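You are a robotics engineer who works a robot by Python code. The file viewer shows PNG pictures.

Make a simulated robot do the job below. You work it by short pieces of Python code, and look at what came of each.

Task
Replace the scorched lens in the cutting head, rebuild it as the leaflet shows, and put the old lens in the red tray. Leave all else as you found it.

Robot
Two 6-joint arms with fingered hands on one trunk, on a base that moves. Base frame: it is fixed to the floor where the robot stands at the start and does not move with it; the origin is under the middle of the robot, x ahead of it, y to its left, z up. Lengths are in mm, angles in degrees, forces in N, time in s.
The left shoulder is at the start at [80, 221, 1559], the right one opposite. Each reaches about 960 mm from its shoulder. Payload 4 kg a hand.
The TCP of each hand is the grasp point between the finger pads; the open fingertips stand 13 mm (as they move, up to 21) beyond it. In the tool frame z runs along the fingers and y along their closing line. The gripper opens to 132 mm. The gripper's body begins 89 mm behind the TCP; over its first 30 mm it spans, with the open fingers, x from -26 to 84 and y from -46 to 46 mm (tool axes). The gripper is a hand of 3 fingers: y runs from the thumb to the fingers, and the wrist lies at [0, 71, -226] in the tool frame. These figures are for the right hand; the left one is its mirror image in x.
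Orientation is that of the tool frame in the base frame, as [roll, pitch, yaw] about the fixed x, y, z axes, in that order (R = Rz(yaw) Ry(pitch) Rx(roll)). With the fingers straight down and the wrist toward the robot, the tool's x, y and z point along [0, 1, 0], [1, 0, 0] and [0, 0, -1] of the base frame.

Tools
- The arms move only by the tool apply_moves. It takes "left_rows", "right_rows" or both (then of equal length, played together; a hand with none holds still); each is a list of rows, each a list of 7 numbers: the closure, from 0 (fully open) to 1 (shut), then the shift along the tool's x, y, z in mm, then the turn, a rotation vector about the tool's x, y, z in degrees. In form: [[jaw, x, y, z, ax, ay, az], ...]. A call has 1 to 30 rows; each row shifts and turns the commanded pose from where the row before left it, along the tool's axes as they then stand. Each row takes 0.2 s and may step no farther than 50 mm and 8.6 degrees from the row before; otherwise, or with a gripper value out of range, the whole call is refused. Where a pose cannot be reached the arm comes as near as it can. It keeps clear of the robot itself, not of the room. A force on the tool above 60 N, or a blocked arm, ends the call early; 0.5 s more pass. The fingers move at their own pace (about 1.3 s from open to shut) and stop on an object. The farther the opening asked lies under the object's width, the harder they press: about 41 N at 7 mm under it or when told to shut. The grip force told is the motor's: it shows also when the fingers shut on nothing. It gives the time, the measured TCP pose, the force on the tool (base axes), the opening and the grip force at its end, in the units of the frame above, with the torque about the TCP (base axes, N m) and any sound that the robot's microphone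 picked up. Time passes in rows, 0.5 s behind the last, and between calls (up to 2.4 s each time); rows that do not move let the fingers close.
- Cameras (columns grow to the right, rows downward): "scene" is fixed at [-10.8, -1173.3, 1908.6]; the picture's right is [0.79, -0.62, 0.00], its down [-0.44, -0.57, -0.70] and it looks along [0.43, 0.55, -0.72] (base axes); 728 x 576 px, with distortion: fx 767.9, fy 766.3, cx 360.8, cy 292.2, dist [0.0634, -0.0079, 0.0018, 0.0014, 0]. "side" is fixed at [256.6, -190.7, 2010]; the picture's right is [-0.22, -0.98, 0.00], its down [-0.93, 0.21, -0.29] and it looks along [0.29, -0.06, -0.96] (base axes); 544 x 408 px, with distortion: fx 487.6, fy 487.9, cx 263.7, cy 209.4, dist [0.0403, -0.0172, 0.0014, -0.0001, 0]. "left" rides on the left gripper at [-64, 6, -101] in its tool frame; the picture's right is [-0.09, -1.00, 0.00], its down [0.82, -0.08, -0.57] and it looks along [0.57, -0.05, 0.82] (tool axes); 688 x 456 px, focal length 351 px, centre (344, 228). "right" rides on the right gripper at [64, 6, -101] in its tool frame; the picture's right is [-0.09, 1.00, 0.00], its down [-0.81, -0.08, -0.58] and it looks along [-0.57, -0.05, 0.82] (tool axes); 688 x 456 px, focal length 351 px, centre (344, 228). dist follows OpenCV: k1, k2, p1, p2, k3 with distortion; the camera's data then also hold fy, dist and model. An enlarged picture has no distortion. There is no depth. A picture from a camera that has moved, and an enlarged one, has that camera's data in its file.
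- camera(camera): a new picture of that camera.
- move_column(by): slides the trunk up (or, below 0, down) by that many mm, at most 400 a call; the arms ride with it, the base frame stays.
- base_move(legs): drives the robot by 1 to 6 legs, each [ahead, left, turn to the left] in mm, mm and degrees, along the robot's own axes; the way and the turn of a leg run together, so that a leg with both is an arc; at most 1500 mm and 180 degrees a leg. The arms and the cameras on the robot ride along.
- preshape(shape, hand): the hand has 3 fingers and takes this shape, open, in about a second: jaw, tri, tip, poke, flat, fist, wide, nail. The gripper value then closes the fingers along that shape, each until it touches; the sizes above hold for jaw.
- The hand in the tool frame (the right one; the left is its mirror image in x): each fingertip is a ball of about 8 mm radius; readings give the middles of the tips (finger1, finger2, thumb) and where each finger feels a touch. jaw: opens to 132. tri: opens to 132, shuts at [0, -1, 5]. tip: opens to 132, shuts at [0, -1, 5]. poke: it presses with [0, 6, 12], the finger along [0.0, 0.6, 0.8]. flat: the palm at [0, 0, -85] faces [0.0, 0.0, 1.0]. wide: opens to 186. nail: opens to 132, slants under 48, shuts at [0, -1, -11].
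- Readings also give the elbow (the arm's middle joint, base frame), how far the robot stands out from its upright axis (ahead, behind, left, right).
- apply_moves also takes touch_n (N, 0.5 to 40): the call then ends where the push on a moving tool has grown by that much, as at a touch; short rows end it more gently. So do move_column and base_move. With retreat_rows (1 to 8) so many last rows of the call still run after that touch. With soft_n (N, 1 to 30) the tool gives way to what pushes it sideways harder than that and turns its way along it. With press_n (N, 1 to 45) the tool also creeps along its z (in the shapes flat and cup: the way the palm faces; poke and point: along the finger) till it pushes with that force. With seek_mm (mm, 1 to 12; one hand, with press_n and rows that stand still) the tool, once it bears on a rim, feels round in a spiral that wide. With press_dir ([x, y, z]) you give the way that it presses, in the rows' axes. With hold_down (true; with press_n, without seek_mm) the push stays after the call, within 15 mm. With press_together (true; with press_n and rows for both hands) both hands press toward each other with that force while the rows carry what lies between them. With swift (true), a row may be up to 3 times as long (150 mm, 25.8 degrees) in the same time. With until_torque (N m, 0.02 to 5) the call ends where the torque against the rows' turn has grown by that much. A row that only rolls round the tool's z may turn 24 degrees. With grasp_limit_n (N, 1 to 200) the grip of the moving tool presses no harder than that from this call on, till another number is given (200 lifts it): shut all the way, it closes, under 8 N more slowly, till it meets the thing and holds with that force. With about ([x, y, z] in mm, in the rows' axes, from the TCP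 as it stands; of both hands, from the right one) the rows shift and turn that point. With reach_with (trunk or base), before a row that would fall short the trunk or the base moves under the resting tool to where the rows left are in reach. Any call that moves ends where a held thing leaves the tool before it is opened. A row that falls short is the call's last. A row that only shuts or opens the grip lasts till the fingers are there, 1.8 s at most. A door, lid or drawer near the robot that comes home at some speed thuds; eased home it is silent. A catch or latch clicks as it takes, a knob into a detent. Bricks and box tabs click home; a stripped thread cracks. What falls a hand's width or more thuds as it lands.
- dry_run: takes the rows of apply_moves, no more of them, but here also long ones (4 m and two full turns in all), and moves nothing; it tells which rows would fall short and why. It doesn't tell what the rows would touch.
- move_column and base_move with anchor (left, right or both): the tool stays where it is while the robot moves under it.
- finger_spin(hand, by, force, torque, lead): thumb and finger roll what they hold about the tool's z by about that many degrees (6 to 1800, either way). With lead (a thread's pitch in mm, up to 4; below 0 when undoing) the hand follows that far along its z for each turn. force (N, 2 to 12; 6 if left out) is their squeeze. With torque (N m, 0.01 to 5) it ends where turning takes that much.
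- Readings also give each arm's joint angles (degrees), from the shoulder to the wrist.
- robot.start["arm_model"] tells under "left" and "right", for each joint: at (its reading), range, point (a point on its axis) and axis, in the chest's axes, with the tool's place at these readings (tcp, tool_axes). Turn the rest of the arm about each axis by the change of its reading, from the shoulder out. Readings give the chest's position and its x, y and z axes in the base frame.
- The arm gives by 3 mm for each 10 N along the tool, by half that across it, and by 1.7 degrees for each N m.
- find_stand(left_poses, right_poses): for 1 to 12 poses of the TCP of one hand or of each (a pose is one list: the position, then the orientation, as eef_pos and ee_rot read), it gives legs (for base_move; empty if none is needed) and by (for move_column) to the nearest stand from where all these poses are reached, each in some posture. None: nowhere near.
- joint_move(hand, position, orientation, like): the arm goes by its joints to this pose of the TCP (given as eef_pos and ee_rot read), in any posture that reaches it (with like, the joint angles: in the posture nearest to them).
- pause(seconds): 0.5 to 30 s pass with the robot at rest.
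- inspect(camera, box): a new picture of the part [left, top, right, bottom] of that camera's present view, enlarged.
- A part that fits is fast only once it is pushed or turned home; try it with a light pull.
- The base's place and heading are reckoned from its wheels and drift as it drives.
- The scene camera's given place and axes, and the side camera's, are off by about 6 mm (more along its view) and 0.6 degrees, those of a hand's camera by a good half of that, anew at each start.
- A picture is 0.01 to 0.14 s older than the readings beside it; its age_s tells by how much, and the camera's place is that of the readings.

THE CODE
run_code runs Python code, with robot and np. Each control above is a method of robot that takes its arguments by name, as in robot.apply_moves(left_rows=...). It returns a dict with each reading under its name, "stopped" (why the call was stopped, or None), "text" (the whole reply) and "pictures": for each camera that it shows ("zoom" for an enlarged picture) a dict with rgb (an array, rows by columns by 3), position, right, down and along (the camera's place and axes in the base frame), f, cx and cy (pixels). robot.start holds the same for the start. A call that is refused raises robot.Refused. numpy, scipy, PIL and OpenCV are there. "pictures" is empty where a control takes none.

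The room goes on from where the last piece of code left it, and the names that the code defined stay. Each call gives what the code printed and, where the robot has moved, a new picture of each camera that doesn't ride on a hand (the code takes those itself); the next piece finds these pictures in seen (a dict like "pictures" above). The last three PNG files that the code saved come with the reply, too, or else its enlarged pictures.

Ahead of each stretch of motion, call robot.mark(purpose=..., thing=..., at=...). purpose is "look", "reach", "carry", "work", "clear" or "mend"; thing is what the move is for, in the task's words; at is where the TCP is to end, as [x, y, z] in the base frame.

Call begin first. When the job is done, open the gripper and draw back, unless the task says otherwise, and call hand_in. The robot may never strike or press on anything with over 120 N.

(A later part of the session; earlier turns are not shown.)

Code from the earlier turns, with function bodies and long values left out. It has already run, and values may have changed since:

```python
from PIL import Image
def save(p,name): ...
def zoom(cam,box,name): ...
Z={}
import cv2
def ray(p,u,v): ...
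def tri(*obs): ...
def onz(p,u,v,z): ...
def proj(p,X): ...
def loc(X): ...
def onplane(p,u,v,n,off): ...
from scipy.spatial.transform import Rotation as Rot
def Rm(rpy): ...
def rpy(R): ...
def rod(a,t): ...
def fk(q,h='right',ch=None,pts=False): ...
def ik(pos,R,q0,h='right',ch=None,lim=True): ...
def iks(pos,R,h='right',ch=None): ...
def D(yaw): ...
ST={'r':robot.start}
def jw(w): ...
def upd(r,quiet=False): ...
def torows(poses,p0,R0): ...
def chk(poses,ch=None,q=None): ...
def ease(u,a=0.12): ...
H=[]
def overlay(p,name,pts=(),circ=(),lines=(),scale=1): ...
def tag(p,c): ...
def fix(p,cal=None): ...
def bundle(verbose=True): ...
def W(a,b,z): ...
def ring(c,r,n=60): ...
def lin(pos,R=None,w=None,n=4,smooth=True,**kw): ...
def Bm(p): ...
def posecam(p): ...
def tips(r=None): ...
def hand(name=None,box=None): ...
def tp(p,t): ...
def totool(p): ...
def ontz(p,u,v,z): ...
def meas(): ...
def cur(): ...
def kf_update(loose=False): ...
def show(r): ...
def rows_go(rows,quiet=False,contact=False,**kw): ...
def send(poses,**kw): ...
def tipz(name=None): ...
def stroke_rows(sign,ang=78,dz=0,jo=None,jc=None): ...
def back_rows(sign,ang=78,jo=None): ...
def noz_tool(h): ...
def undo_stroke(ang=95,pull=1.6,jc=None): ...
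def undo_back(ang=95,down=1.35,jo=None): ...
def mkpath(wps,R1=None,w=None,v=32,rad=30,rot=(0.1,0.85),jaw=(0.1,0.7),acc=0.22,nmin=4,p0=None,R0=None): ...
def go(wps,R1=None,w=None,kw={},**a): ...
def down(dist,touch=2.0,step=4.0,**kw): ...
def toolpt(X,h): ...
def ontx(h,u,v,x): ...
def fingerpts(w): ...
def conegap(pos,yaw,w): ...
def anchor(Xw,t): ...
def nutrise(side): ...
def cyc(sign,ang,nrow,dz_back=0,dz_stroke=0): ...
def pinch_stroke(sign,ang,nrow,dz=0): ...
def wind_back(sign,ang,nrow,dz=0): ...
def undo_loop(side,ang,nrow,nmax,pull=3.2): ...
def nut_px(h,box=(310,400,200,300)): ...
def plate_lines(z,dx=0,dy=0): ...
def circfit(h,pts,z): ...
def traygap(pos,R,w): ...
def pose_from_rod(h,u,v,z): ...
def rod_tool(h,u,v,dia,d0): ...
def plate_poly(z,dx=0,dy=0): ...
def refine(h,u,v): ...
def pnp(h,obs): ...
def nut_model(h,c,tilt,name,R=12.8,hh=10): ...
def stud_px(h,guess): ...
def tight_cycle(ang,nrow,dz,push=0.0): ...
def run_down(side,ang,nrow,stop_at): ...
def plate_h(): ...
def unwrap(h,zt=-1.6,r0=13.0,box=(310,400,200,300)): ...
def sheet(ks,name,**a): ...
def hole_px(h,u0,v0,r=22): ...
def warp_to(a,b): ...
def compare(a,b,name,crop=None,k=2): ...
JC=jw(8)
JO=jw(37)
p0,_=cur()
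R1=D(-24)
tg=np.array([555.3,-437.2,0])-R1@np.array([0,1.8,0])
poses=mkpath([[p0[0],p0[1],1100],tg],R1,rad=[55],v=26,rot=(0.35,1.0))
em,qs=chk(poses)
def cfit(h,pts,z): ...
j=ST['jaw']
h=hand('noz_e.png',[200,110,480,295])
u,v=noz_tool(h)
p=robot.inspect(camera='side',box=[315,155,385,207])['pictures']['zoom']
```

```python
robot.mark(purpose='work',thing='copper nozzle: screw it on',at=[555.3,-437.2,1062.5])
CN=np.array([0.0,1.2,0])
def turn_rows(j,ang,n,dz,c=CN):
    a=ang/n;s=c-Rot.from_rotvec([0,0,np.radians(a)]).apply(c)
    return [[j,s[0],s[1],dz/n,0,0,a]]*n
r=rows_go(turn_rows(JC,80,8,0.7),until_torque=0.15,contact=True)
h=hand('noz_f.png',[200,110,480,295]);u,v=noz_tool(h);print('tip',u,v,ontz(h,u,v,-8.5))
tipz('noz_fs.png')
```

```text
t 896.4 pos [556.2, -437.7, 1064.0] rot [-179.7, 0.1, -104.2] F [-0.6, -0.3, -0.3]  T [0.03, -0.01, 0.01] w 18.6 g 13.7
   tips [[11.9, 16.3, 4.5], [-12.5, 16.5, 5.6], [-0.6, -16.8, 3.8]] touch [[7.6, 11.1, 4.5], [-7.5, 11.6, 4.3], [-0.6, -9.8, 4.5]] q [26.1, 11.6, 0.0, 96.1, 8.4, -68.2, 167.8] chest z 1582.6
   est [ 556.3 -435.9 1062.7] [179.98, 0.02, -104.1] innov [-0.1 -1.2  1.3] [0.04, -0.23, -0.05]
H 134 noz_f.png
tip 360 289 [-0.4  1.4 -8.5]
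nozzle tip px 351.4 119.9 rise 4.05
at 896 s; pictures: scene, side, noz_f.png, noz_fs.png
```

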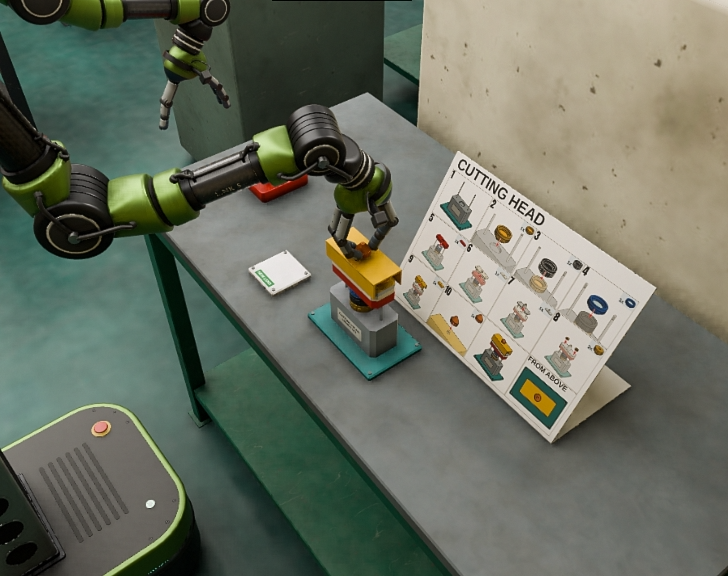

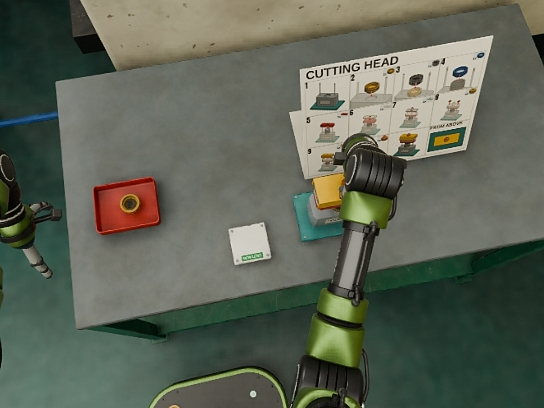

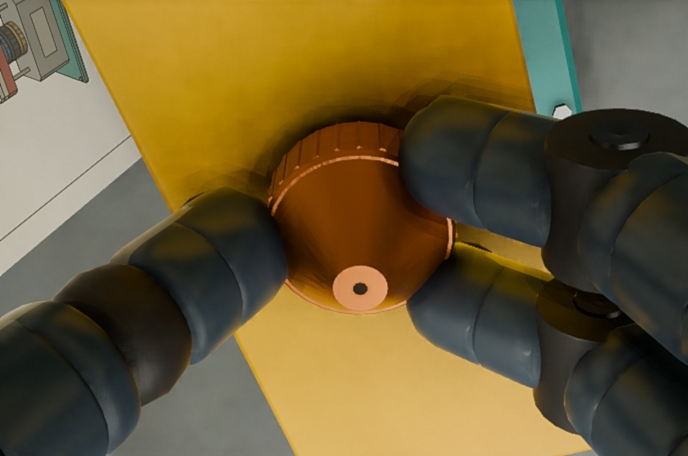

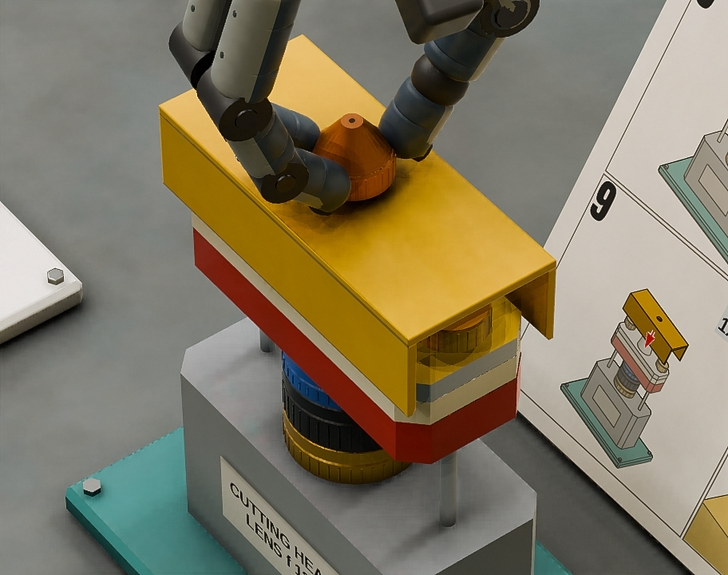

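```python
def noz_cycle(ang=88,n=4,dz=0.24,push=0.2,net=0.0):
    return [[JO,0,0,0,0,0,0]]+turn_rows(JO,-ang,n,-(dz+push)+net)+[[JC,0,0,0,0,0,0]]+turn_rows(JC,ang,n,dz+push)
r=rows_go(noz_cycle(net=0.3)*2,grasp_limit_n=12,contact=True)
h=hand('noz_g.png',[200,110,480,295]);u,v=noz_tool(h);print('tip',u,v,ontz(h,u,v,-8.5))
tipz('noz_gs.png')
```

```text
t 904.5 pos [557.4, -437.7, 1061.7] rot [-179.8, 0.4, -104.2] F [1.4, -1.4, 0.3]  T [0.01, 0.04, 0.04] w 18.6 g 8.7
   tips [[12.2, 16.3, 4.8], [-12.5, 16.5, 5.6], [-0.1, -16.8, 3.1]] touch [[7.0, 13.1, 5.1], [-7.3, 12.1, 4.8], [0.9, -11.3, 3.0]] q [26.3, 11.5, 0.0, 96.1, 8.8, -68.1, 167.5] chest z 1582.8
   est [ 556.3 -435.9 1062.1] [179.98, 0.02, -104.1] innov [ 0.7 -1.4 -0.3] [0.3, -0.28, -0.03]
H 135 noz_g.png
tip 358 297 [-1.6  1.  -8.5]
nozzle tip px 351.4 121.2 rise 3.48
at 904 s; pictures: scene, side, noz_g.png, noz_gs.png
```

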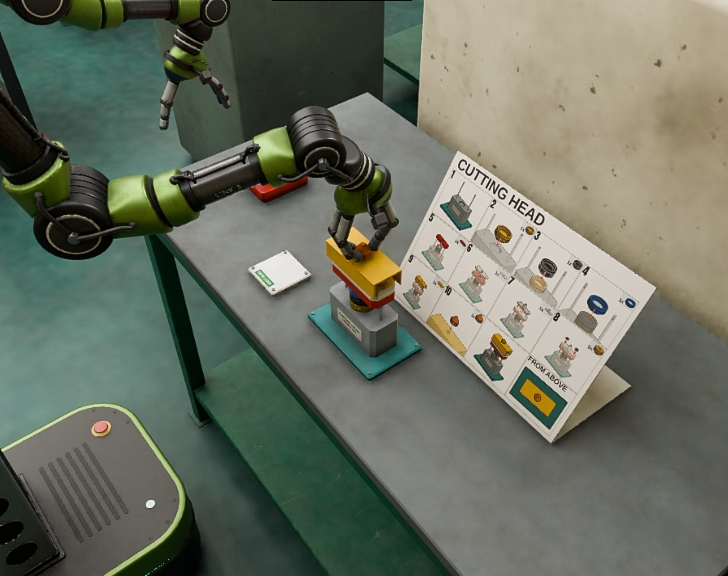

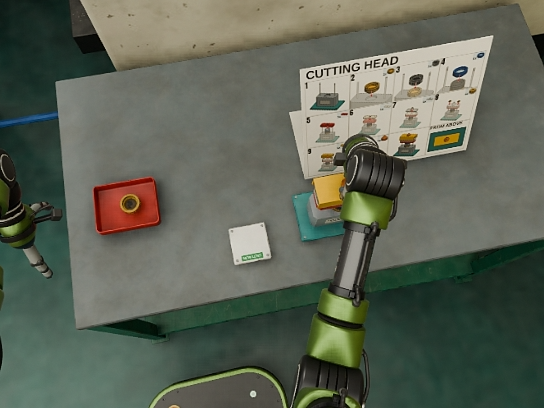

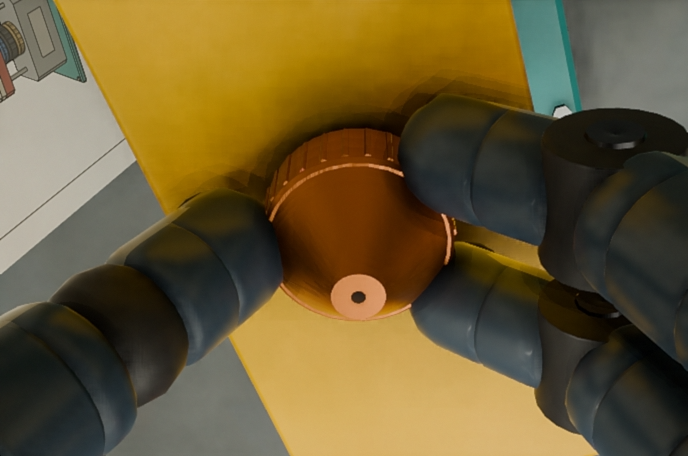

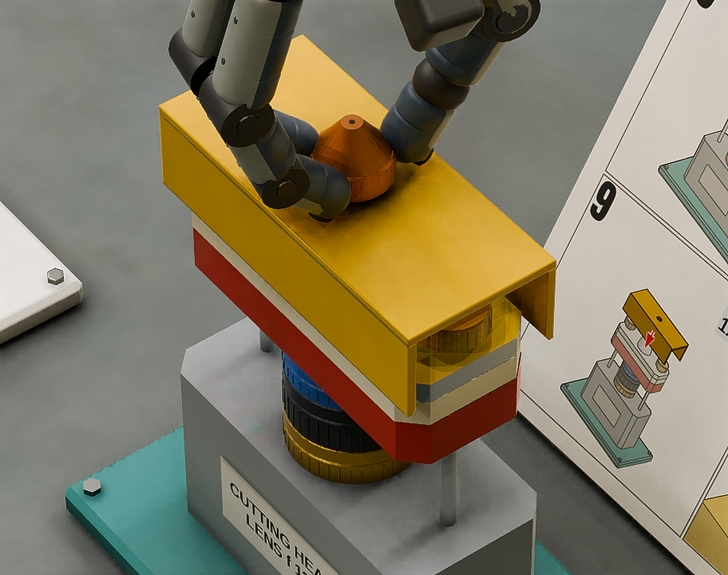

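```python
def nrise(name=None):
    u,v=tipz(name);return (129-v)/2.25
rise=3.48
for it in range(4):
    if rise<1.0: break
    zerr=meas()[0][2]-1062.6
    net=float(np.clip(0.5*zerr,-0.5,0.5))/3
    r=rows_go(noz_cycle(net=net,push=0.0)*3,grasp_limit_n=12,contact=True,quiet=True)
    new=nrise();h=hand(None,[200,110,480,295]);u,v=noz_tool(h)
    print(r['right_eef_pos'],r['right_wrist_force'],r['right_torque'],r.get('right_touch'),r['stopped'],'tip',u,v,'net',round(net,2))
    ok=(rise-new)>0.4 and not r['stopped'] and abs(r['right_wrist_force'][2])<6
    rise=new
    if not ok: break
save(H[-1],'noz_h.png');tipz('noz_hs.png')
```

```text
nozzle tip px 351.6 122.8 rise 2.74
H 136 None
[557.0, -437.2, 1062.2] [0.8, 0.0, 0.1] [0.0, -0.03, 0.06] [[8.3, 13.8, 4.7], [-7.8, 10.9, 4.8], [1.3, -12.6, 3.9]] None tip 354 289 net -0.13
nozzle tip px 351.4 124.5 rise 2.0
H 137 None
[556.3, -437.0, 1062.7] [-0.2, -0.7, 0.1] [0.04, -0.02, 0.05] [[8.9, 10.9, 5.0], [-7.9, 12.1, 5.3], [-1.7, -11.6, 4.1]] None tip 350 291 net -0.02
nozzle tip px 351.4 126.3 rise 1.19
H 138 None
[556.8, -437.1, 1064.7] [2.4, 1.6, 1.8] [0.02, 0.0, 0.02] [[6.5, 12.0, 6.5], [-8.0, 10.8, 6.2], [0.6, -11.4, 6.1]] None tip 351 281 net 0.02
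nozzle tip px 351.8 128.1 rise 0.42
H 139 None
[555.5, -436.1, 1062.4] [2.2, 4.2, -0.5] [0.03, -0.08, 0.0] [[8.5, 11.0, 6.1], [-9.0, 9.4, 5.9], [1.9, -11.9, 6.3]] None tip 348 279 net 0.17
nozzle tip px 351.8 128.0 rise 0.43
at 952 s; pictures: scene, side, noz_h.png, noz_hs.png
```

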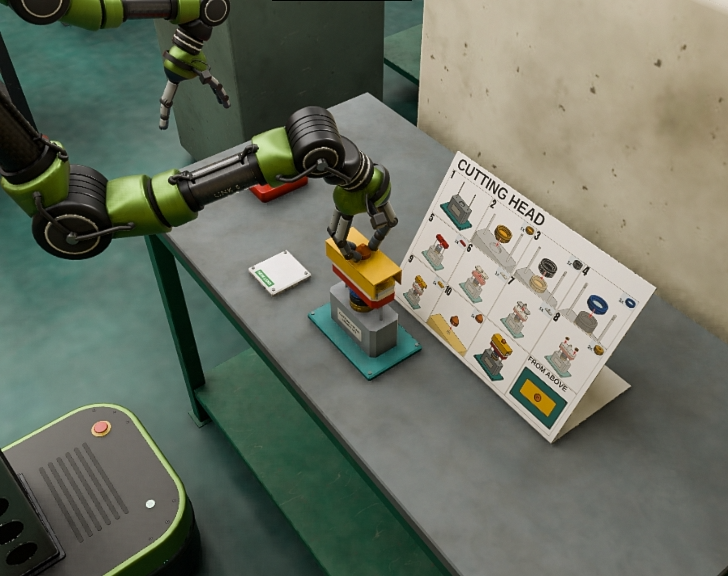

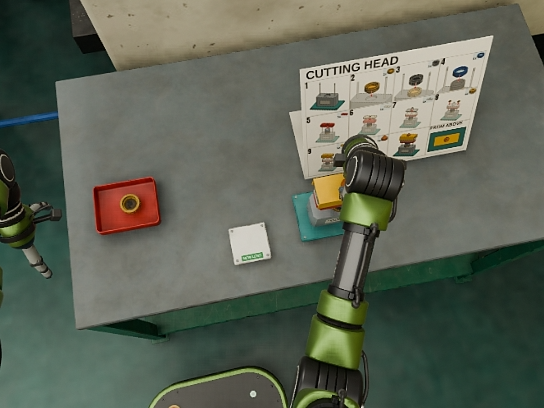

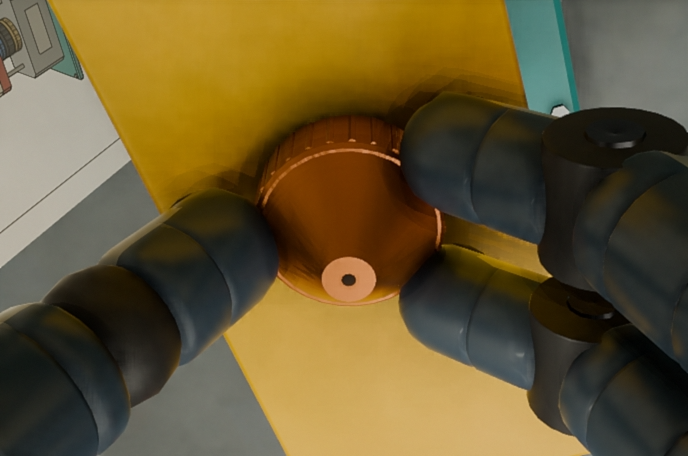

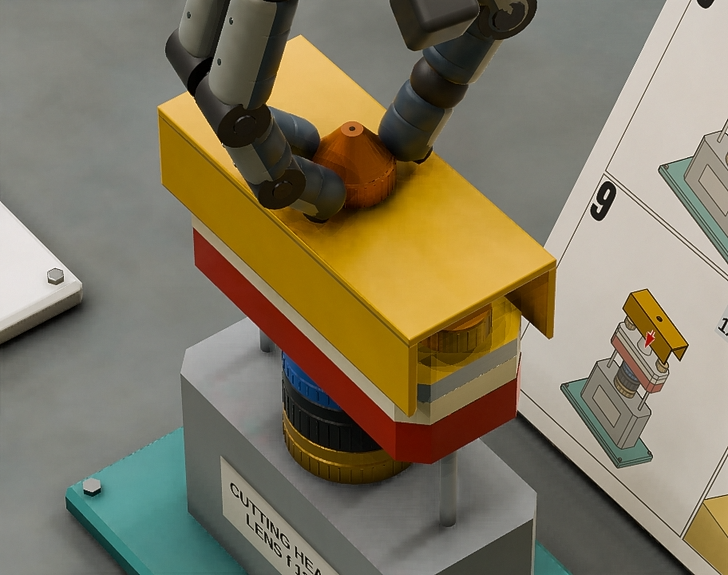

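```python
def cov_edges(h):
    g=np.asarray(h['rgb']).astype(np.float32);y=(g[...,0]-g[...,2])/(g.sum(2)+1);y=cv2.GaussianBlur(y,(0,0),1.0)
    L=[];Rr=[]
    for v in list(range(5,100,6)):
        row=y[v];d=np.diff(row)
        u0=int(50+v*0.52);k=u0-25+np.argmax(d[u0-25:u0+30]);L.append((k+0.5+0.5*(d[k-1]-d[k+1])/(d[k-1]-2*d[k]+d[k+1]),v))
        u0=int(510+v*0.18);k=u0-25+np.argmin(d[u0-25:u0+25]);Rr.append((k+0.5+0.5*(d[k-1]-d[k+1])/(d[k-1]-2*d[k]+d[k+1]),v))
    return L,Rr
def cov_z(h,Wd=59.0):
    L,Rr=cov_edges(h);out=[]
    for z in (10.,20.):
        A=np.array([ontz(h,u,v,z)[:2] for u,v in L]);B=np.array([ontz(h,u,v,z)[:2] for u,v in Rr])
        d=np.linalg.svd(np.vstack([A-A.mean(0),B-B.mean(0)]))[2][0];n=np.array([-d[1],d[0]]);out.append(abs((B.mean(0)-A.mean(0))@n))
    return 10+10*(Wd-out[0])/(out[1]-out[0])
for k in range(134,140):
    z=cov_z(H[k]);u,v=noz_tool(H[k]);rs=[4.05,3.48,2.74,2.0,1.19,0.42][k-134]
    print(k,round(z,2),'TCP z',round(1048.5+z,1),'tip',ontz(H[k],u,v,z-22.1-rs))
```

```text
134 19.16 TCP z 1067.7 tip [-1.4  1.3 -7. ]
135 17.53 TCP z 1066.0 tip [-1.9  1.  -8.1]
136 18.12 TCP z 1066.6 tip [-1.5  0.5 -6.7]
137 17.38 TCP z 1065.9 tip [-1.8 -0.1 -6.7]
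138 19.04 TCP z 1067.5 tip [-1.9  0.1 -4.3]
139 17.41 TCP z 1065.9 tip [-0.9 -0.3 -5.1]
at 952 s; pictures: none, as the robot has not moved
```

```python
rows=[[JO,0,0,0,0,0,0],[JO,0.1,-1.1,-0.2,0,0,-8]]+turn_rows(JO,-80,4,0)+[[JC,0,0,0,0,0,0]]
r=rows_go(rows,grasp_limit_n=16,contact=True,quiet=True)
r=rows_go(turn_rows(JC,88,6,0.24),until_torque=0.2,contact=True)
rise=nrise();h=hand('noz_i.png',[200,110,480,295]);print(noz_tool(h),cov_z(h))
```

```text
t 958.6 pos [555.7, -436.6, 1062.1] rot [-180.0, 0.1, -104.0] F [1.8, 1.8, 1.0]  T [0.01, -0.04, 0.04] w 22.0 g 15.9
   tips [[12.3, 15.7, 5.2], [-11.5, 14.6, 3.7], [0.6, -17.3, 2.6]] touch [[7.5, 11.8, 6.3], [-9.5, 9.5, 5.7], [0.9, -12.2, 5.5]] q [26.3, 11.5, 0.0, 96.1, 8.6, -68.1, 167.4] chest z 1582.4
   est [ 557.3 -436.5 1062. ] [179.98, 0.02, -104.1] innov [-1.9 -0.2  0.5] [0.03, -0.07, 0.06]
nozzle tip px 351.7 128.7 rise 0.12
H 140 noz_i.png
(np.int64(351), np.int64(284)) 17.375060987464316
at 959 s; pictures: scene, side, noz_i.png
```

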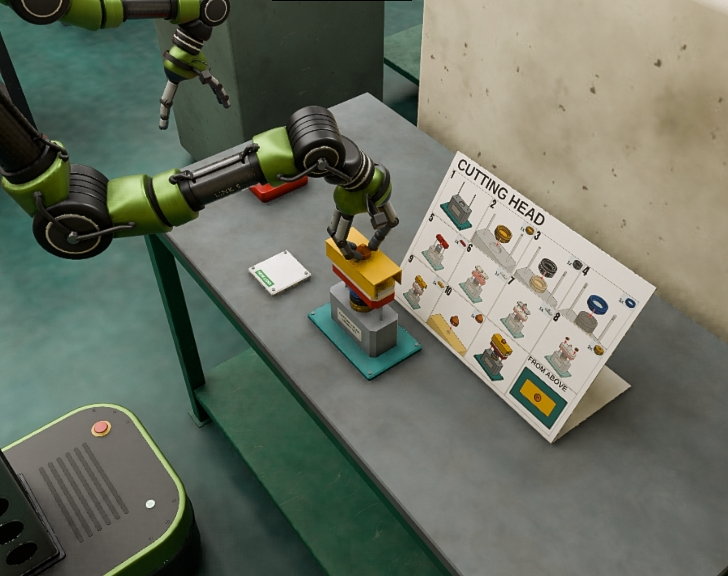

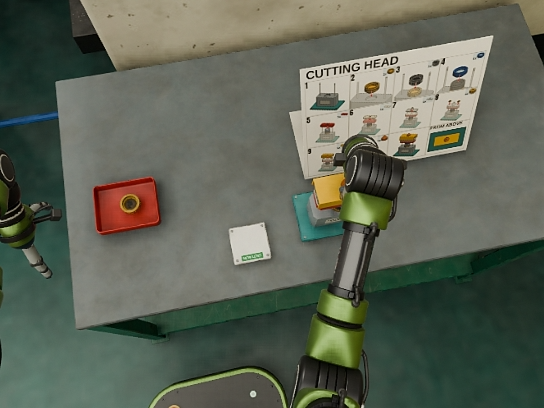

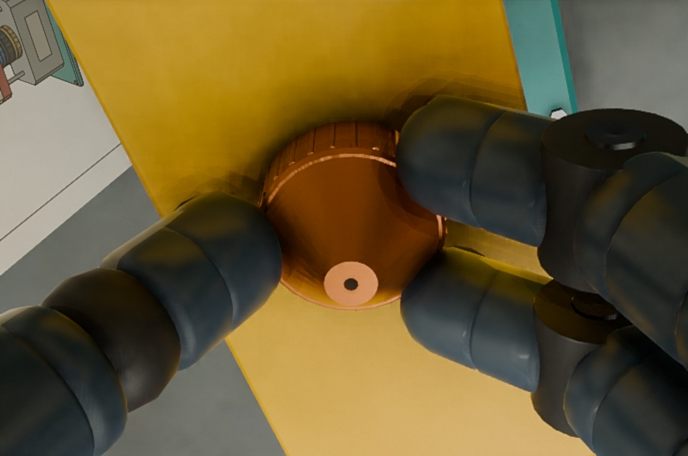

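```python
def width_full(h,z,vs,uL,uR):
    g=np.asarray(h['rgb']).astype(np.float32);y=(g[...,0]-g[...,2])/(g.sum(2)+1);y=cv2.GaussianBlur(y,(0,0),0.8);A=[];B=[]
    for v in vs:
        d=np.diff(y[v]);u0=int(uL(v));k=u0-8+np.argmax(d[u0-8:u0+8]);A.append(ontz(h,k+0.5+0.5*(d[k-1]-d[k+1])/(d[k-1]-2*d[k]+d[k+1]),v,z)[:2])
        u0=int(uR(v));k=u0-8+np.argmin(d[u0-8:u0+8]);B.append(ontz(h,k+0.5+0.5*(d[k-1]-d[k+1])/(d[k-1]-2*d[k]+d[k+1]),v,z)[:2])
    A=np.array(A);B=np.array(B);return np.round([A[:,1].mean(),B[:,1].mean(),B[:,1].mean()-A[:,1].mean(),A[:,0].mean()],2).tolist()
print('H123',width_full(H[123],-7.8,range(60,135,5),lambda v:184+v*0.3,lambda v:445-v*0.055))
print('H126',width_full(H[126],-7.8,range(90,135,5),lambda v:184+v*0.3,lambda v:445-v*0.055))
print('H122',width_full(H[122],17.0,range(60,135,5),lambda v:214+v*0.255,lambda v:421-v*0.027))
for k in [128,129,131,133,134,135,140]:
    print(k,H[k]['position'],noz_tool(H[k]))
L,Rr=cov_edges(H[140]);print(np.round(L,1).tolist(),np.round(Rr,1).tolist())
p=robot.inspect(camera='scene',box=[335,225,395,272])['pictures']['zoom'];save(p,'noz_is.png')
```

```text
H123 [-30.0, 29.11, 59.11, 43.57]
H126 [-29.58, 28.94, 58.51, 39.81]
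H122 [-30.85, 27.96, 58.81, 37.29]
128 [ 460.9 -502.   965.4] (np.int64(362), np.int64(283))
129 [ 460.8 -501.9  965.3] (np.int64(369), np.int64(287))
131 [ 611.5 -467.1 1197.1] (np.int64(358), np.int64(284))
133 [ 611.6 -465.9 1164.9] (np.int64(359), np.int64(288))
134 [ 534.7 -497.5 1164.9] (np.int64(360), np.int64(289))
135 [ 535.  -498.3 1162.5] (np.int64(358), np.int64(297))
140 [ 533.8 -497.4 1163.6] (np.int64(351), np.int64(284))
[[47.5, 5.0], [50.6, 11.0], [53.8, 17.0], [56.9, 23.0], [59.6, 29.0], [63.2, 35.0], [65.5, 41.0], [69.5, 47.0], [72.5, 53.0], [74.6, 59.0], [79.8, 65.0], [83.0, 71.0], [86.2, 77.0], [89.3, 83.0], [92.6, 89.0], [95.6, 95.0]] [[503.0, 5.0], [504.3, 11.0], [505.7, 17.0], [507.2, 23.0], [508.5, 29.0], [509.8, 35.0], [511.1, 41.0], [512.5, 47.0], [513.9, 53.0], [515.3, 59.0], [516.7, 65.0], [517.8, 71.0], [519.3, 77.0], [520.6, 83.0], [521.9, 89.0], [523.1, 95.0]]
at 959 s; pictures: noz_is.png
```

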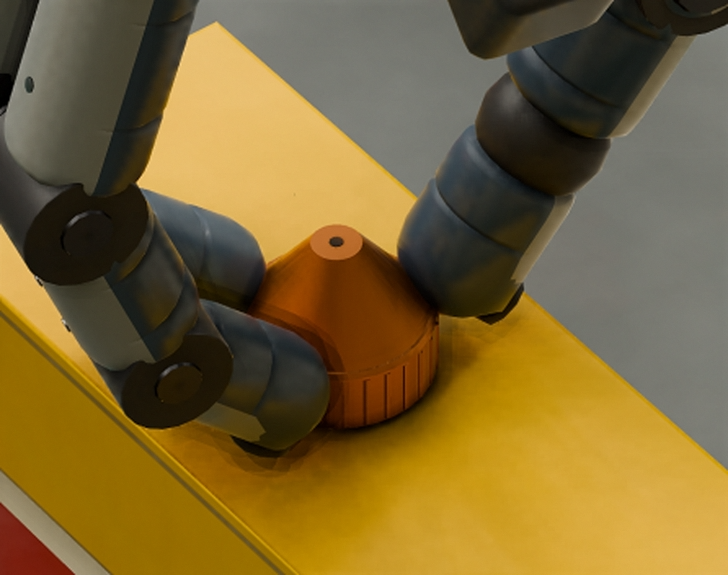

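```python
rows=[[JO,0,0,0,0,0,0],[JO,-0.4,-0.5,0,0,0,-8]]+turn_rows(JO,-72,4,0)
r=rows_go(rows,contact=True,quiet=True)
r=rows_go([[JO,0,0,0.8,0,0,0]]*5,touch_n=1.8,contact=True)
h=hand('noz_j.png',[200,110,480,295]);print(noz_tool(h))
```

```text
t 962.8 pos [556.4, -437.1, 1062.1] rot [-179.9, 0.0, -24.0] F [-0.4, -0.4, 0.6]  T [0.03, 0.02, 0.0] w 37.8 g 0.1
   tips [[11.7, 25.9, 5.2], [-11.7, 26.1, 5.9], [0.4, -26.6, 3.6]] touch [None, [-10.7, 26.0, 13.8], None] q [32.3, 23.2, 0.0, 79.1, 41.3, -104.5, 91.7] chest z 1582.7
   STOP stopped in row 5 (right hand): the force on the tool changed by as much as was asked; the commanded pose now lies on the row's line, as far along as the tool got
   est [ 556.8 -436.6 1061.4] [-179.95, 0.04, -24.07] innov [-0.7 -1.7  3.4] [0.08, 0.0, 0.08]
H 141 noz_j.png
(np.int64(350), np.int64(300))
at 963 s; pictures: scene, side, noz_j.png
```

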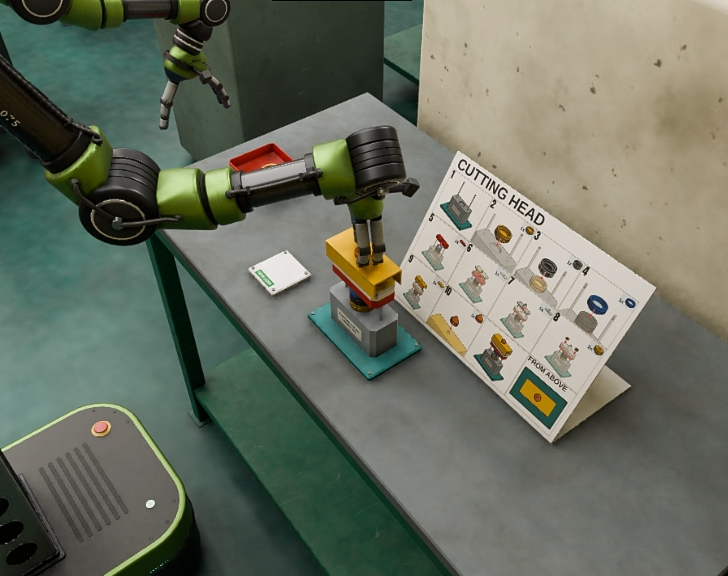

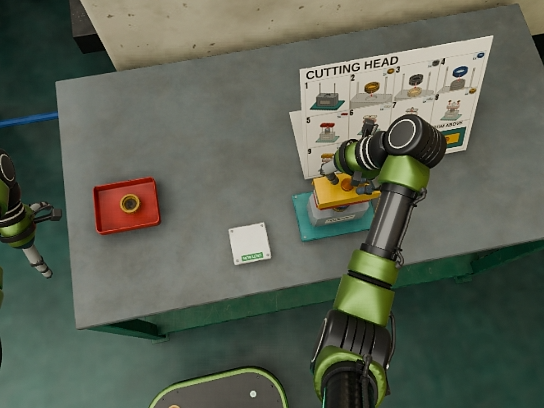

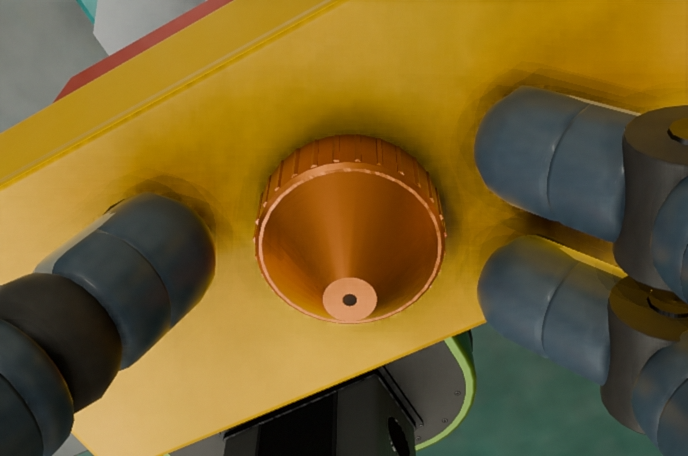

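```python
print(ontz(H[141],350,300,-8.3))
r=rows_go([[JO,-1.1,-0.6,-0.5,0,0,0],[JC,0,0,0,0,0,0]],grasp_limit_n=22,contact=True)
hand(None,[200,110,480,295])
r=rows_go(turn_rows(JC,80,16,0.1),until_torque=0.25,contact=True)
h=hand('noz_k.png',[200,110,480,295]);print(noz_tool(h));rise=nrise('noz_ks.png')
```

```text
[-2.2 -0.1 -8.3]
t 964.1 pos [556.4, -434.9, 1060.5] rot [-179.8, -0.1, -24.0] F [2.0, 1.6, -1.0]  T [0.03, 0.0, 0.0] w 22.7 g 21.8
   tips [[12.0, 15.4, 4.1], [-12.0, 16.9, 3.2], [-0.2, -16.4, 2.0]] touch [[9.0, 11.3, 3.7], [-9.8, 12.4, 4.1], [-1.5, -10.9, 3.0]] q [32.2, 22.8, 0.0, 79.4, 41.3, -104.5, 91.7] chest z 1582.7
   est [ 556.1 -435.6 1061.9] [-179.95, 0.04, -24.07] innov [-0.4  0.5 -2.4] [0.04, -0.13, 0.04]
H 142 None
t 968.0 pos [555.7, -436.7, 1064.6] rot [-179.6, 0.0, -104.2] F [-1.2, -2.5, 6.2]  T [-0.04, -0.03, 0.03] w 19.8 g 5.3
   tips [[11.6, 14.0, 4.1], [-12.1, 15.6, 4.5], [-0.4, -15.5, 1.9]] touch [[8.3, 11.3, 9.1], [-6.9, 13.3, 8.5], [-0.4, -10.0, 5.9]] q [26.2, 11.4, 0.0, 96.2, 8.4, -68.0, 167.5] chest z 1583.9
   est [ 556.7 -437.  1061.8] [179.97, 0.05, -104.07] innov [-1.3 -0.2  2.8] [-0.17, -0.4, -0.08]
H 143 noz_k.png
(np.int64(354), np.int64(278))
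nozzle tip px 351.4 129.7 rise -0.31
at 968 s; pictures: scene, side, noz_k.png, noz_ks.png
```

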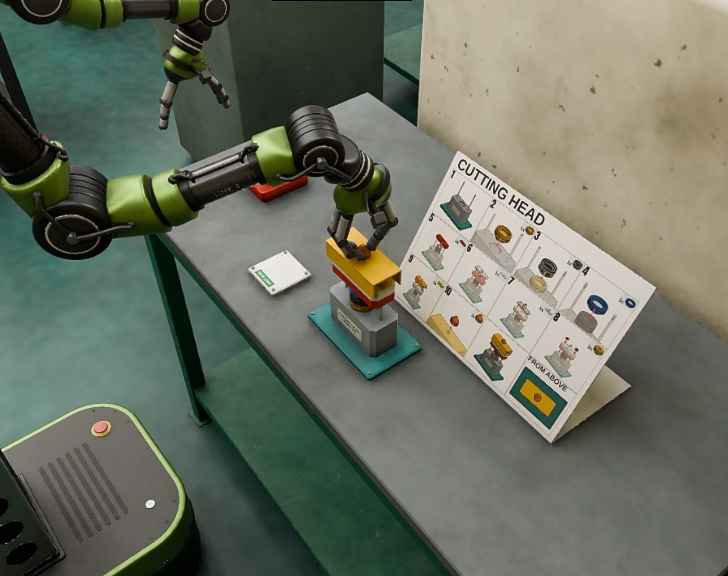

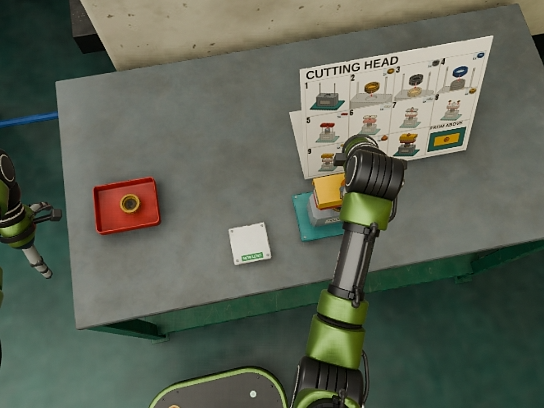

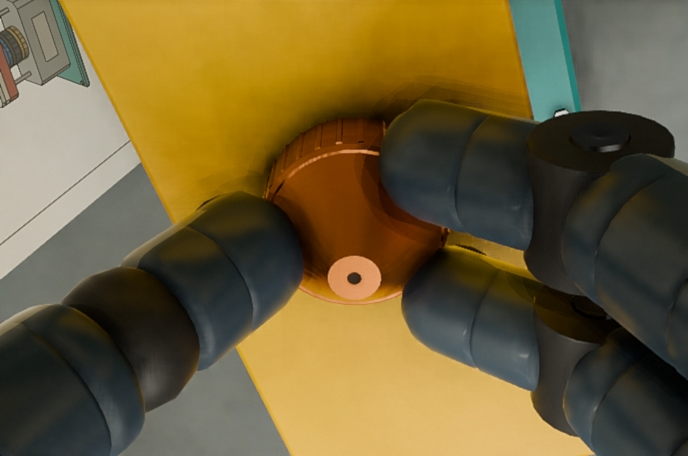

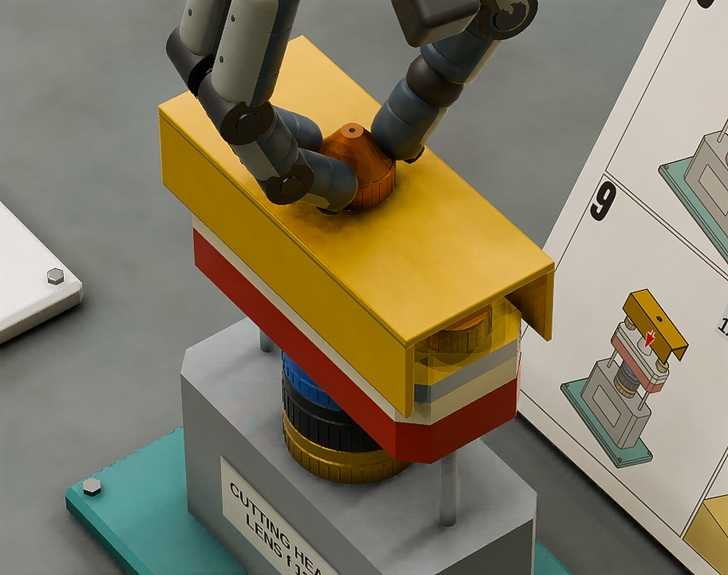

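```python
r=rows_go([[JO,0,0,0,0,0,0]],contact=True)
h=hand('noz_l.png',[200,110,480,295]);print(noz_tool(h),cov_z(h));rise=nrise()
def tip_in(p,u0,v0,r=12):
    g=np.asarray(p['rgb']).astype(float)[...,0];s=cv2.GaussianBlur(g,(0,0),1.5)-cv2.GaussianBlur(g,(0,0),5)
    sub=s[v0-r:v0+r,u0-r:u0+r];v,u=np.unravel_index(np.argmin(sub),sub.shape);u+=u0-r;v+=v0-r
    w=np.clip(-s[v-5:v+6,u-5:u+6],0,None);vv,uu=np.mgrid[v-5:v+6,u-5:u+6];u,v=(w*uu).sum()/w.sum(),(w*vv).sum()/w.sum()
    return np.array([(u-p['cx'])/p['f'],(v-p['cy'])/p['f']])
p=robot.inspect(camera='scene',box=[335,225,395,272])['pictures']['zoom'];ST['nz_l']=p
a=tip_in(p,336,243)
for k in ['c1','c_head']:
    q=Z[k];u0,v0=int(q['cx']+a[0]*q['f']),int(q['cy']+a[1]*q['f']);b=tip_in(q,u0,v0,8)
    print(k,'mm right, mm higher',np.round((a-b)*1250*np.array([1,-1/0.70]),2).tolist())
compare(Z['c1'],p,'cmp1.png',(180,180,520,480),k=1.6)
```

```text
t 970.0 pos [556.4, -437.1, 1064.9] rot [-179.6, 0.0, -104.2] F [0.2, -1.0, 0.5] [-0.07, -0.28, 0.91] T [0.01, 0.0, 0.0] w 36.9 g 0.0
   tips [[12.0, 26.1, 4.9], [-12.5, 26.0, 4.2], [-0.4, -26.7, 4.2]] touch None q [26.2, 11.5, 0.0, 96.5, 8.4, -68.3, 167.7] chest z 1582.2
   est [ 556.7 -437.  1061.8] [179.97, 0.05, -104.07] innov [-0.4  0.4  3.4] [-0.17, -0.41, -0.1]
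H 144 noz_l.png
(np.int64(357), np.int64(268)) 19.71038279105585
nozzle tip px 351.5 129.7 rise -0.32
c1 mm right, mm higher [-0.28, -0.3]
c_head mm right, mm higher [-0.66, -1.04]
at 970 s; pictures: scene, side, noz_l.png, cmp1.png
```

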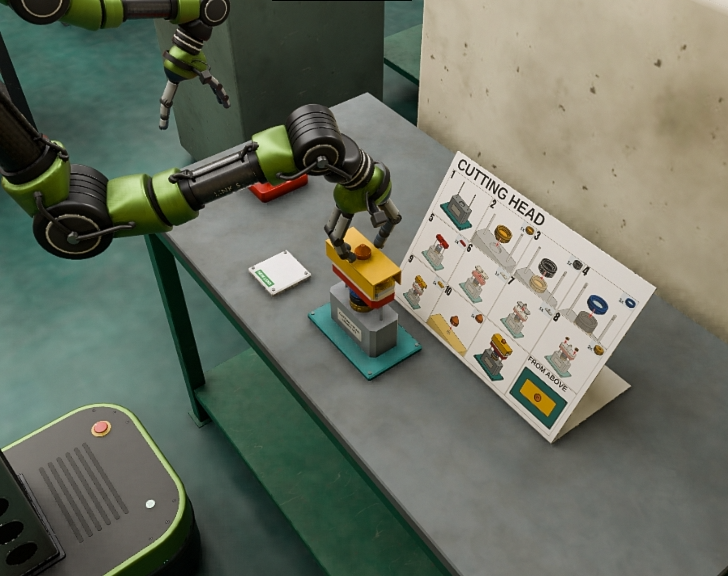

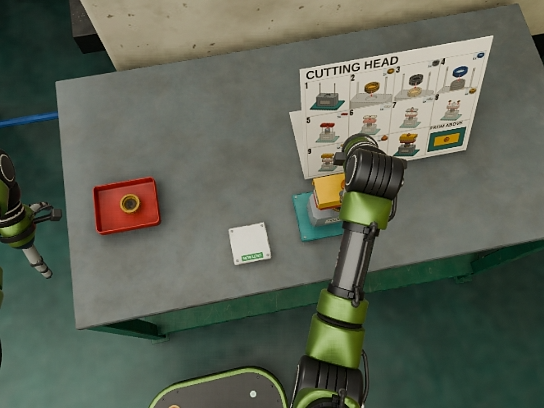

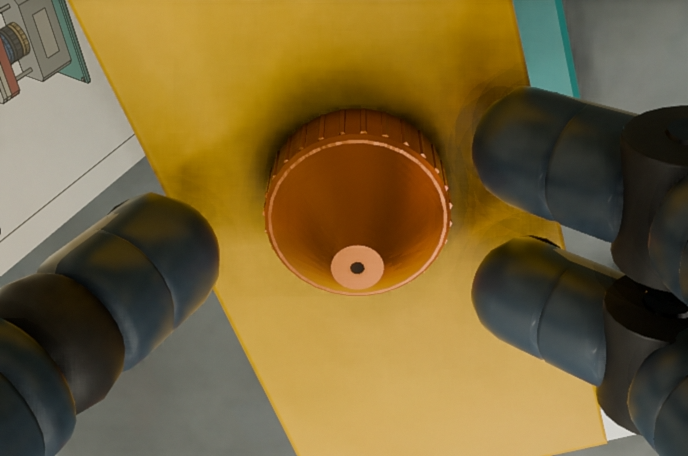

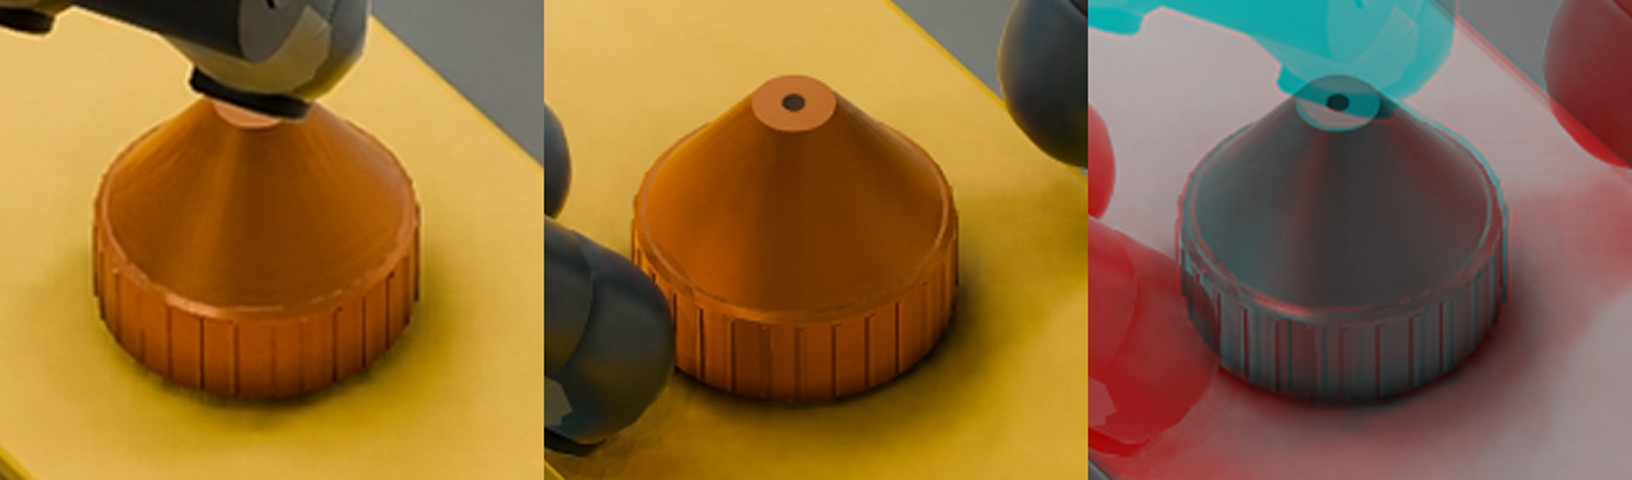

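```python
r=rows_go(turn_rows(JO,-8,1,1.2)+turn_rows(JO,-32,2,0.8),contact=True,quiet=True)
r=rows_go([[JO,0,0,0,0,0,0]]*3,press_n=3)
r=rows_go([[JC,0,0,0,0,0,0]],press_n=3,grasp_limit_n=22)
ks=[];hand('noz_m.png',[200,110,480,295]);ks.append(len(H)-1);print(noz_tool(H[-1]))
r=rows_go(turn_rows(JC,10,4,0),press_n=4,until_torque=0.25)
hand('noz_n.png',[200,110,480,295]);ks.append(len(H)-1);print(noz_tool(H[-1]))
def unwrapN(h,zt=3.2,r0=13.6):
    u,v=noz_tool(h);c=ontz(h,u,v,zt-12);q=totool(h)
    g=np.asarray(h['rgb']).astype(np.float32)
    ths=np.radians(np.arange(-80,80,0.25));zs=np.arange(-1,9,0.1);out=np.zeros((len(zs),len(ths),3),np.float32)
    B=np.array([q['right'],q['down'],q['along']])
    for i,z in enumerate(zs):
        P=np.stack([c[0]+r0*np.cos(ths),c[1]+r0*np.sin(ths),np.full_like(ths,zt+z)],1)
        d=(P-q['position'])@B.T;uu=q['cx']+q['f']*d[:,0]/d[:,2];vv=q['cy']+q['f']*d[:,1]/d[:,2]
        out[i]=cv2.remap(g,uu[None].astype(np.float32),vv[None].astype(np.float32),cv2.INTER_CUBIC)[0]
    return np.clip(out*1.8,0,255)
def sheetN(ks,name):
    ims=[]
    for k in ks:
        im=unwrapN(H[k]).astype(np.uint8).copy();cv2.putText(im,str(k),(5,20),0,0.6,(255,255,255),2)
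        for a_ in range(-70,71,10): cv2.line(im,(int((a_+80)*4),90),(int((a_+80)*4),100),(255,255,255),1)
        ims.append(im)
    Image.fromarray(np.vstack(ims)).save(name)
sheetN([141,142,143,144]+ks,'unwN.png')
```

```text
t 972.1 pos [556.2, -437.4, 1060.6] rot [-179.5, -0.1, -63.8] F [0.0, -0.4, 2.7] [5.58, 1.52, 2.25] T [-0.03, 0.06, -0.02] w 37.5 g 0.0
   tips [[11.5, 25.5, 5.0], [-11.9, 28.4, 4.5], [0.2, -28.1, 4.5]] touch [[12.0, 24.9, 14.5], [-11.7, 27.6, 13.9], None] q [31.1, 15.7, 0.0, 89.8, 33.6, -82.2, 125.0] chest z 1582.5
   STOP stopped in row 3 (right hand): the held thing left the tool; the commanded pose is now the measured one
   est [ 556.8 -436.5 1060.5] [-179.83, 0.03, -63.96] innov [ 0.2 -0.5  1.1] [0.14, -0.5, 0.32]
t 973.5 pos [558.1, -435.9, 1061.0] rot [-179.6, 0.1, -63.8] F [2.2, -0.3, 1.5]  T [0.01, 0.0, -0.02] w 16.3 g 22.2
   tips [[12.4, 14.9, 5.1], [-11.7, 18.4, 4.8], [-0.4, -14.0, 3.2]] touch [[7.5, 12.3, 5.7], [-7.8, 15.4, 6.1], [-0.1, -9.2, 5.3]] q [31.1, 15.8, 0.0, 89.8, 33.4, -82.2, 125.2] chest z 1583.4
   est [ 557.1 -436.7 1060.7] [-179.79, 0.03, -63.94] innov [ 0.6 -0.2  0.4] [0.08, -0.12, 0.1]
H 145 noz_m.png
(np.int64(372), np.int64(293))
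t 974.8 pos [558.9, -437.4, 1060.8] rot [-179.9, 0.0, -73.5] F [2.7, -2.0, 3.9]  T [0.03, 0.03, 0.04] w 16.9 g 21.8
   tips [[12.4, 14.9, 5.1], [-11.7, 18.4, 4.8], [0.7, -15.4, 2.8]] touch [[8.2, 11.6, 5.0], [-8.7, 15.8, 7.1], [0.2, -9.2, 3.5]] q [30.1, 14.5, 0.0, 91.6, 28.8, -77.6, 134.4] chest z 1583.4
   est [ 558.  -437.2 1060.7] [-179.82, 0.06, -73.84] innov [ 1.4 -0.6  0. ] [-0.06, 0.09, 0.44]
H 146 noz_n.png
(np.int64(371), np.int64(295))
at 975 s; pictures: scene, side, noz_m.png, noz_n.png, unwN.png
```

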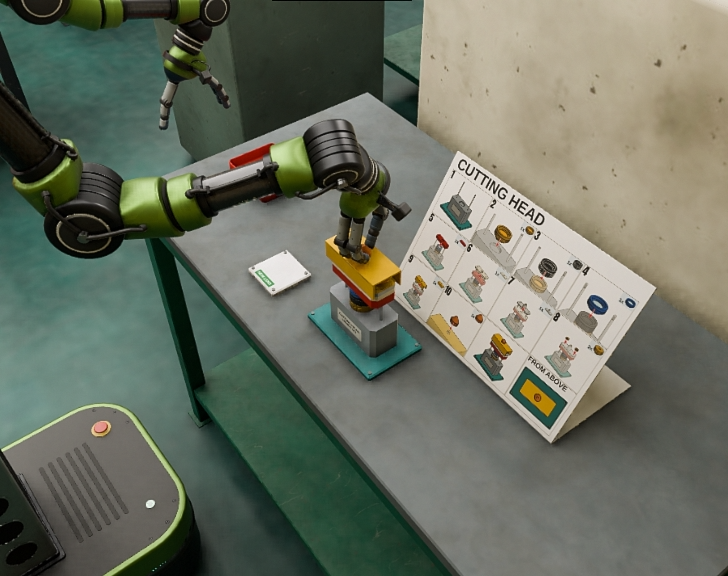

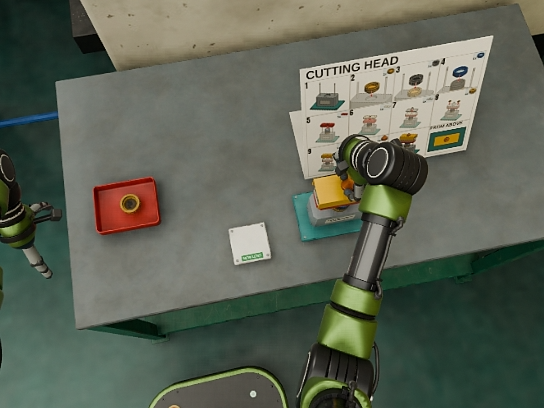

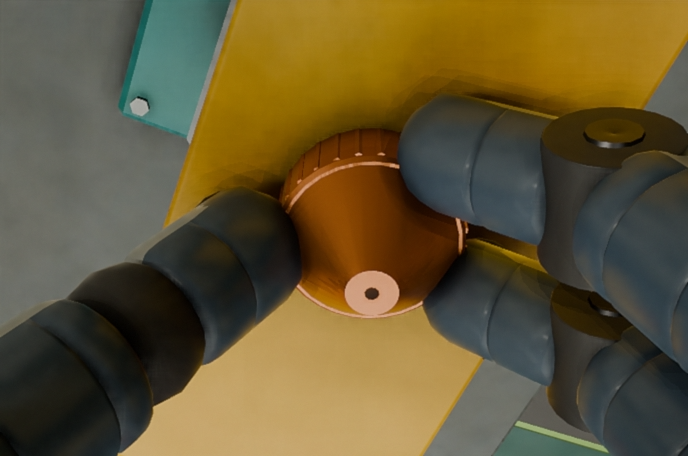

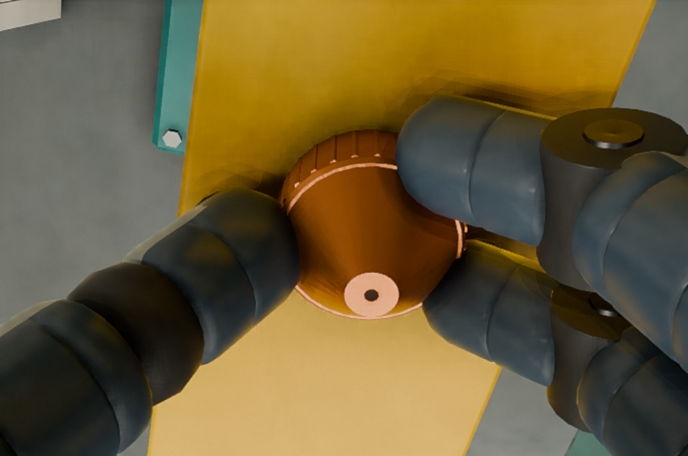

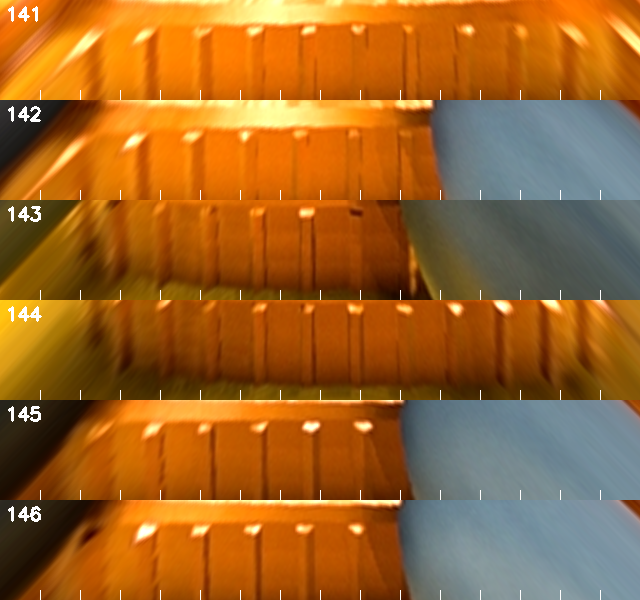

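```python
r=rows_go(turn_rows(JC,30,8,0,c=np.array([-0.5,1.5,0])),press_n=4,until_torque=0.22)
hand('noz_o.png',[200,110,480,295]);ks.append(len(H)-1);print(noz_tool(H[-1]));rise=nrise('noz_os.png')
sheetN(ks,'unwN.png')
```

```text
t 977.0 pos [558.7, -439.0, 1060.9] rot [-179.9, 0.1, -103.5] F [-0.6, -3.2, 5.3]  T [0.02, 0.1, 0.17] w 16.9 g 22.0
   tips [[12.4, 14.9, 5.1], [-11.7, 18.4, 4.8], [0.7, -15.4, 2.8]] touch [[8.5, 12.0, 4.9], [-9.2, 15.0, 7.0], [0.0, -8.4, 3.7]] q [26.3, 11.9, 0.0, 95.2, 9.0, -67.7, 166.8] chest z 1582.5
   est [ 557.9 -438.3 1060.5] [-179.89, 0.14, -103.77] innov [ 0.3 -0.5 -0.3] [-0.02, 0.07, 0.36]
H 147 noz_o.png
(np.int64(371), np.int64(295))
nozzle tip px 351.4 129.9 rise -0.42
at 977 s; pictures: scene, side, noz_o.png, noz_os.png, unwN.png
```

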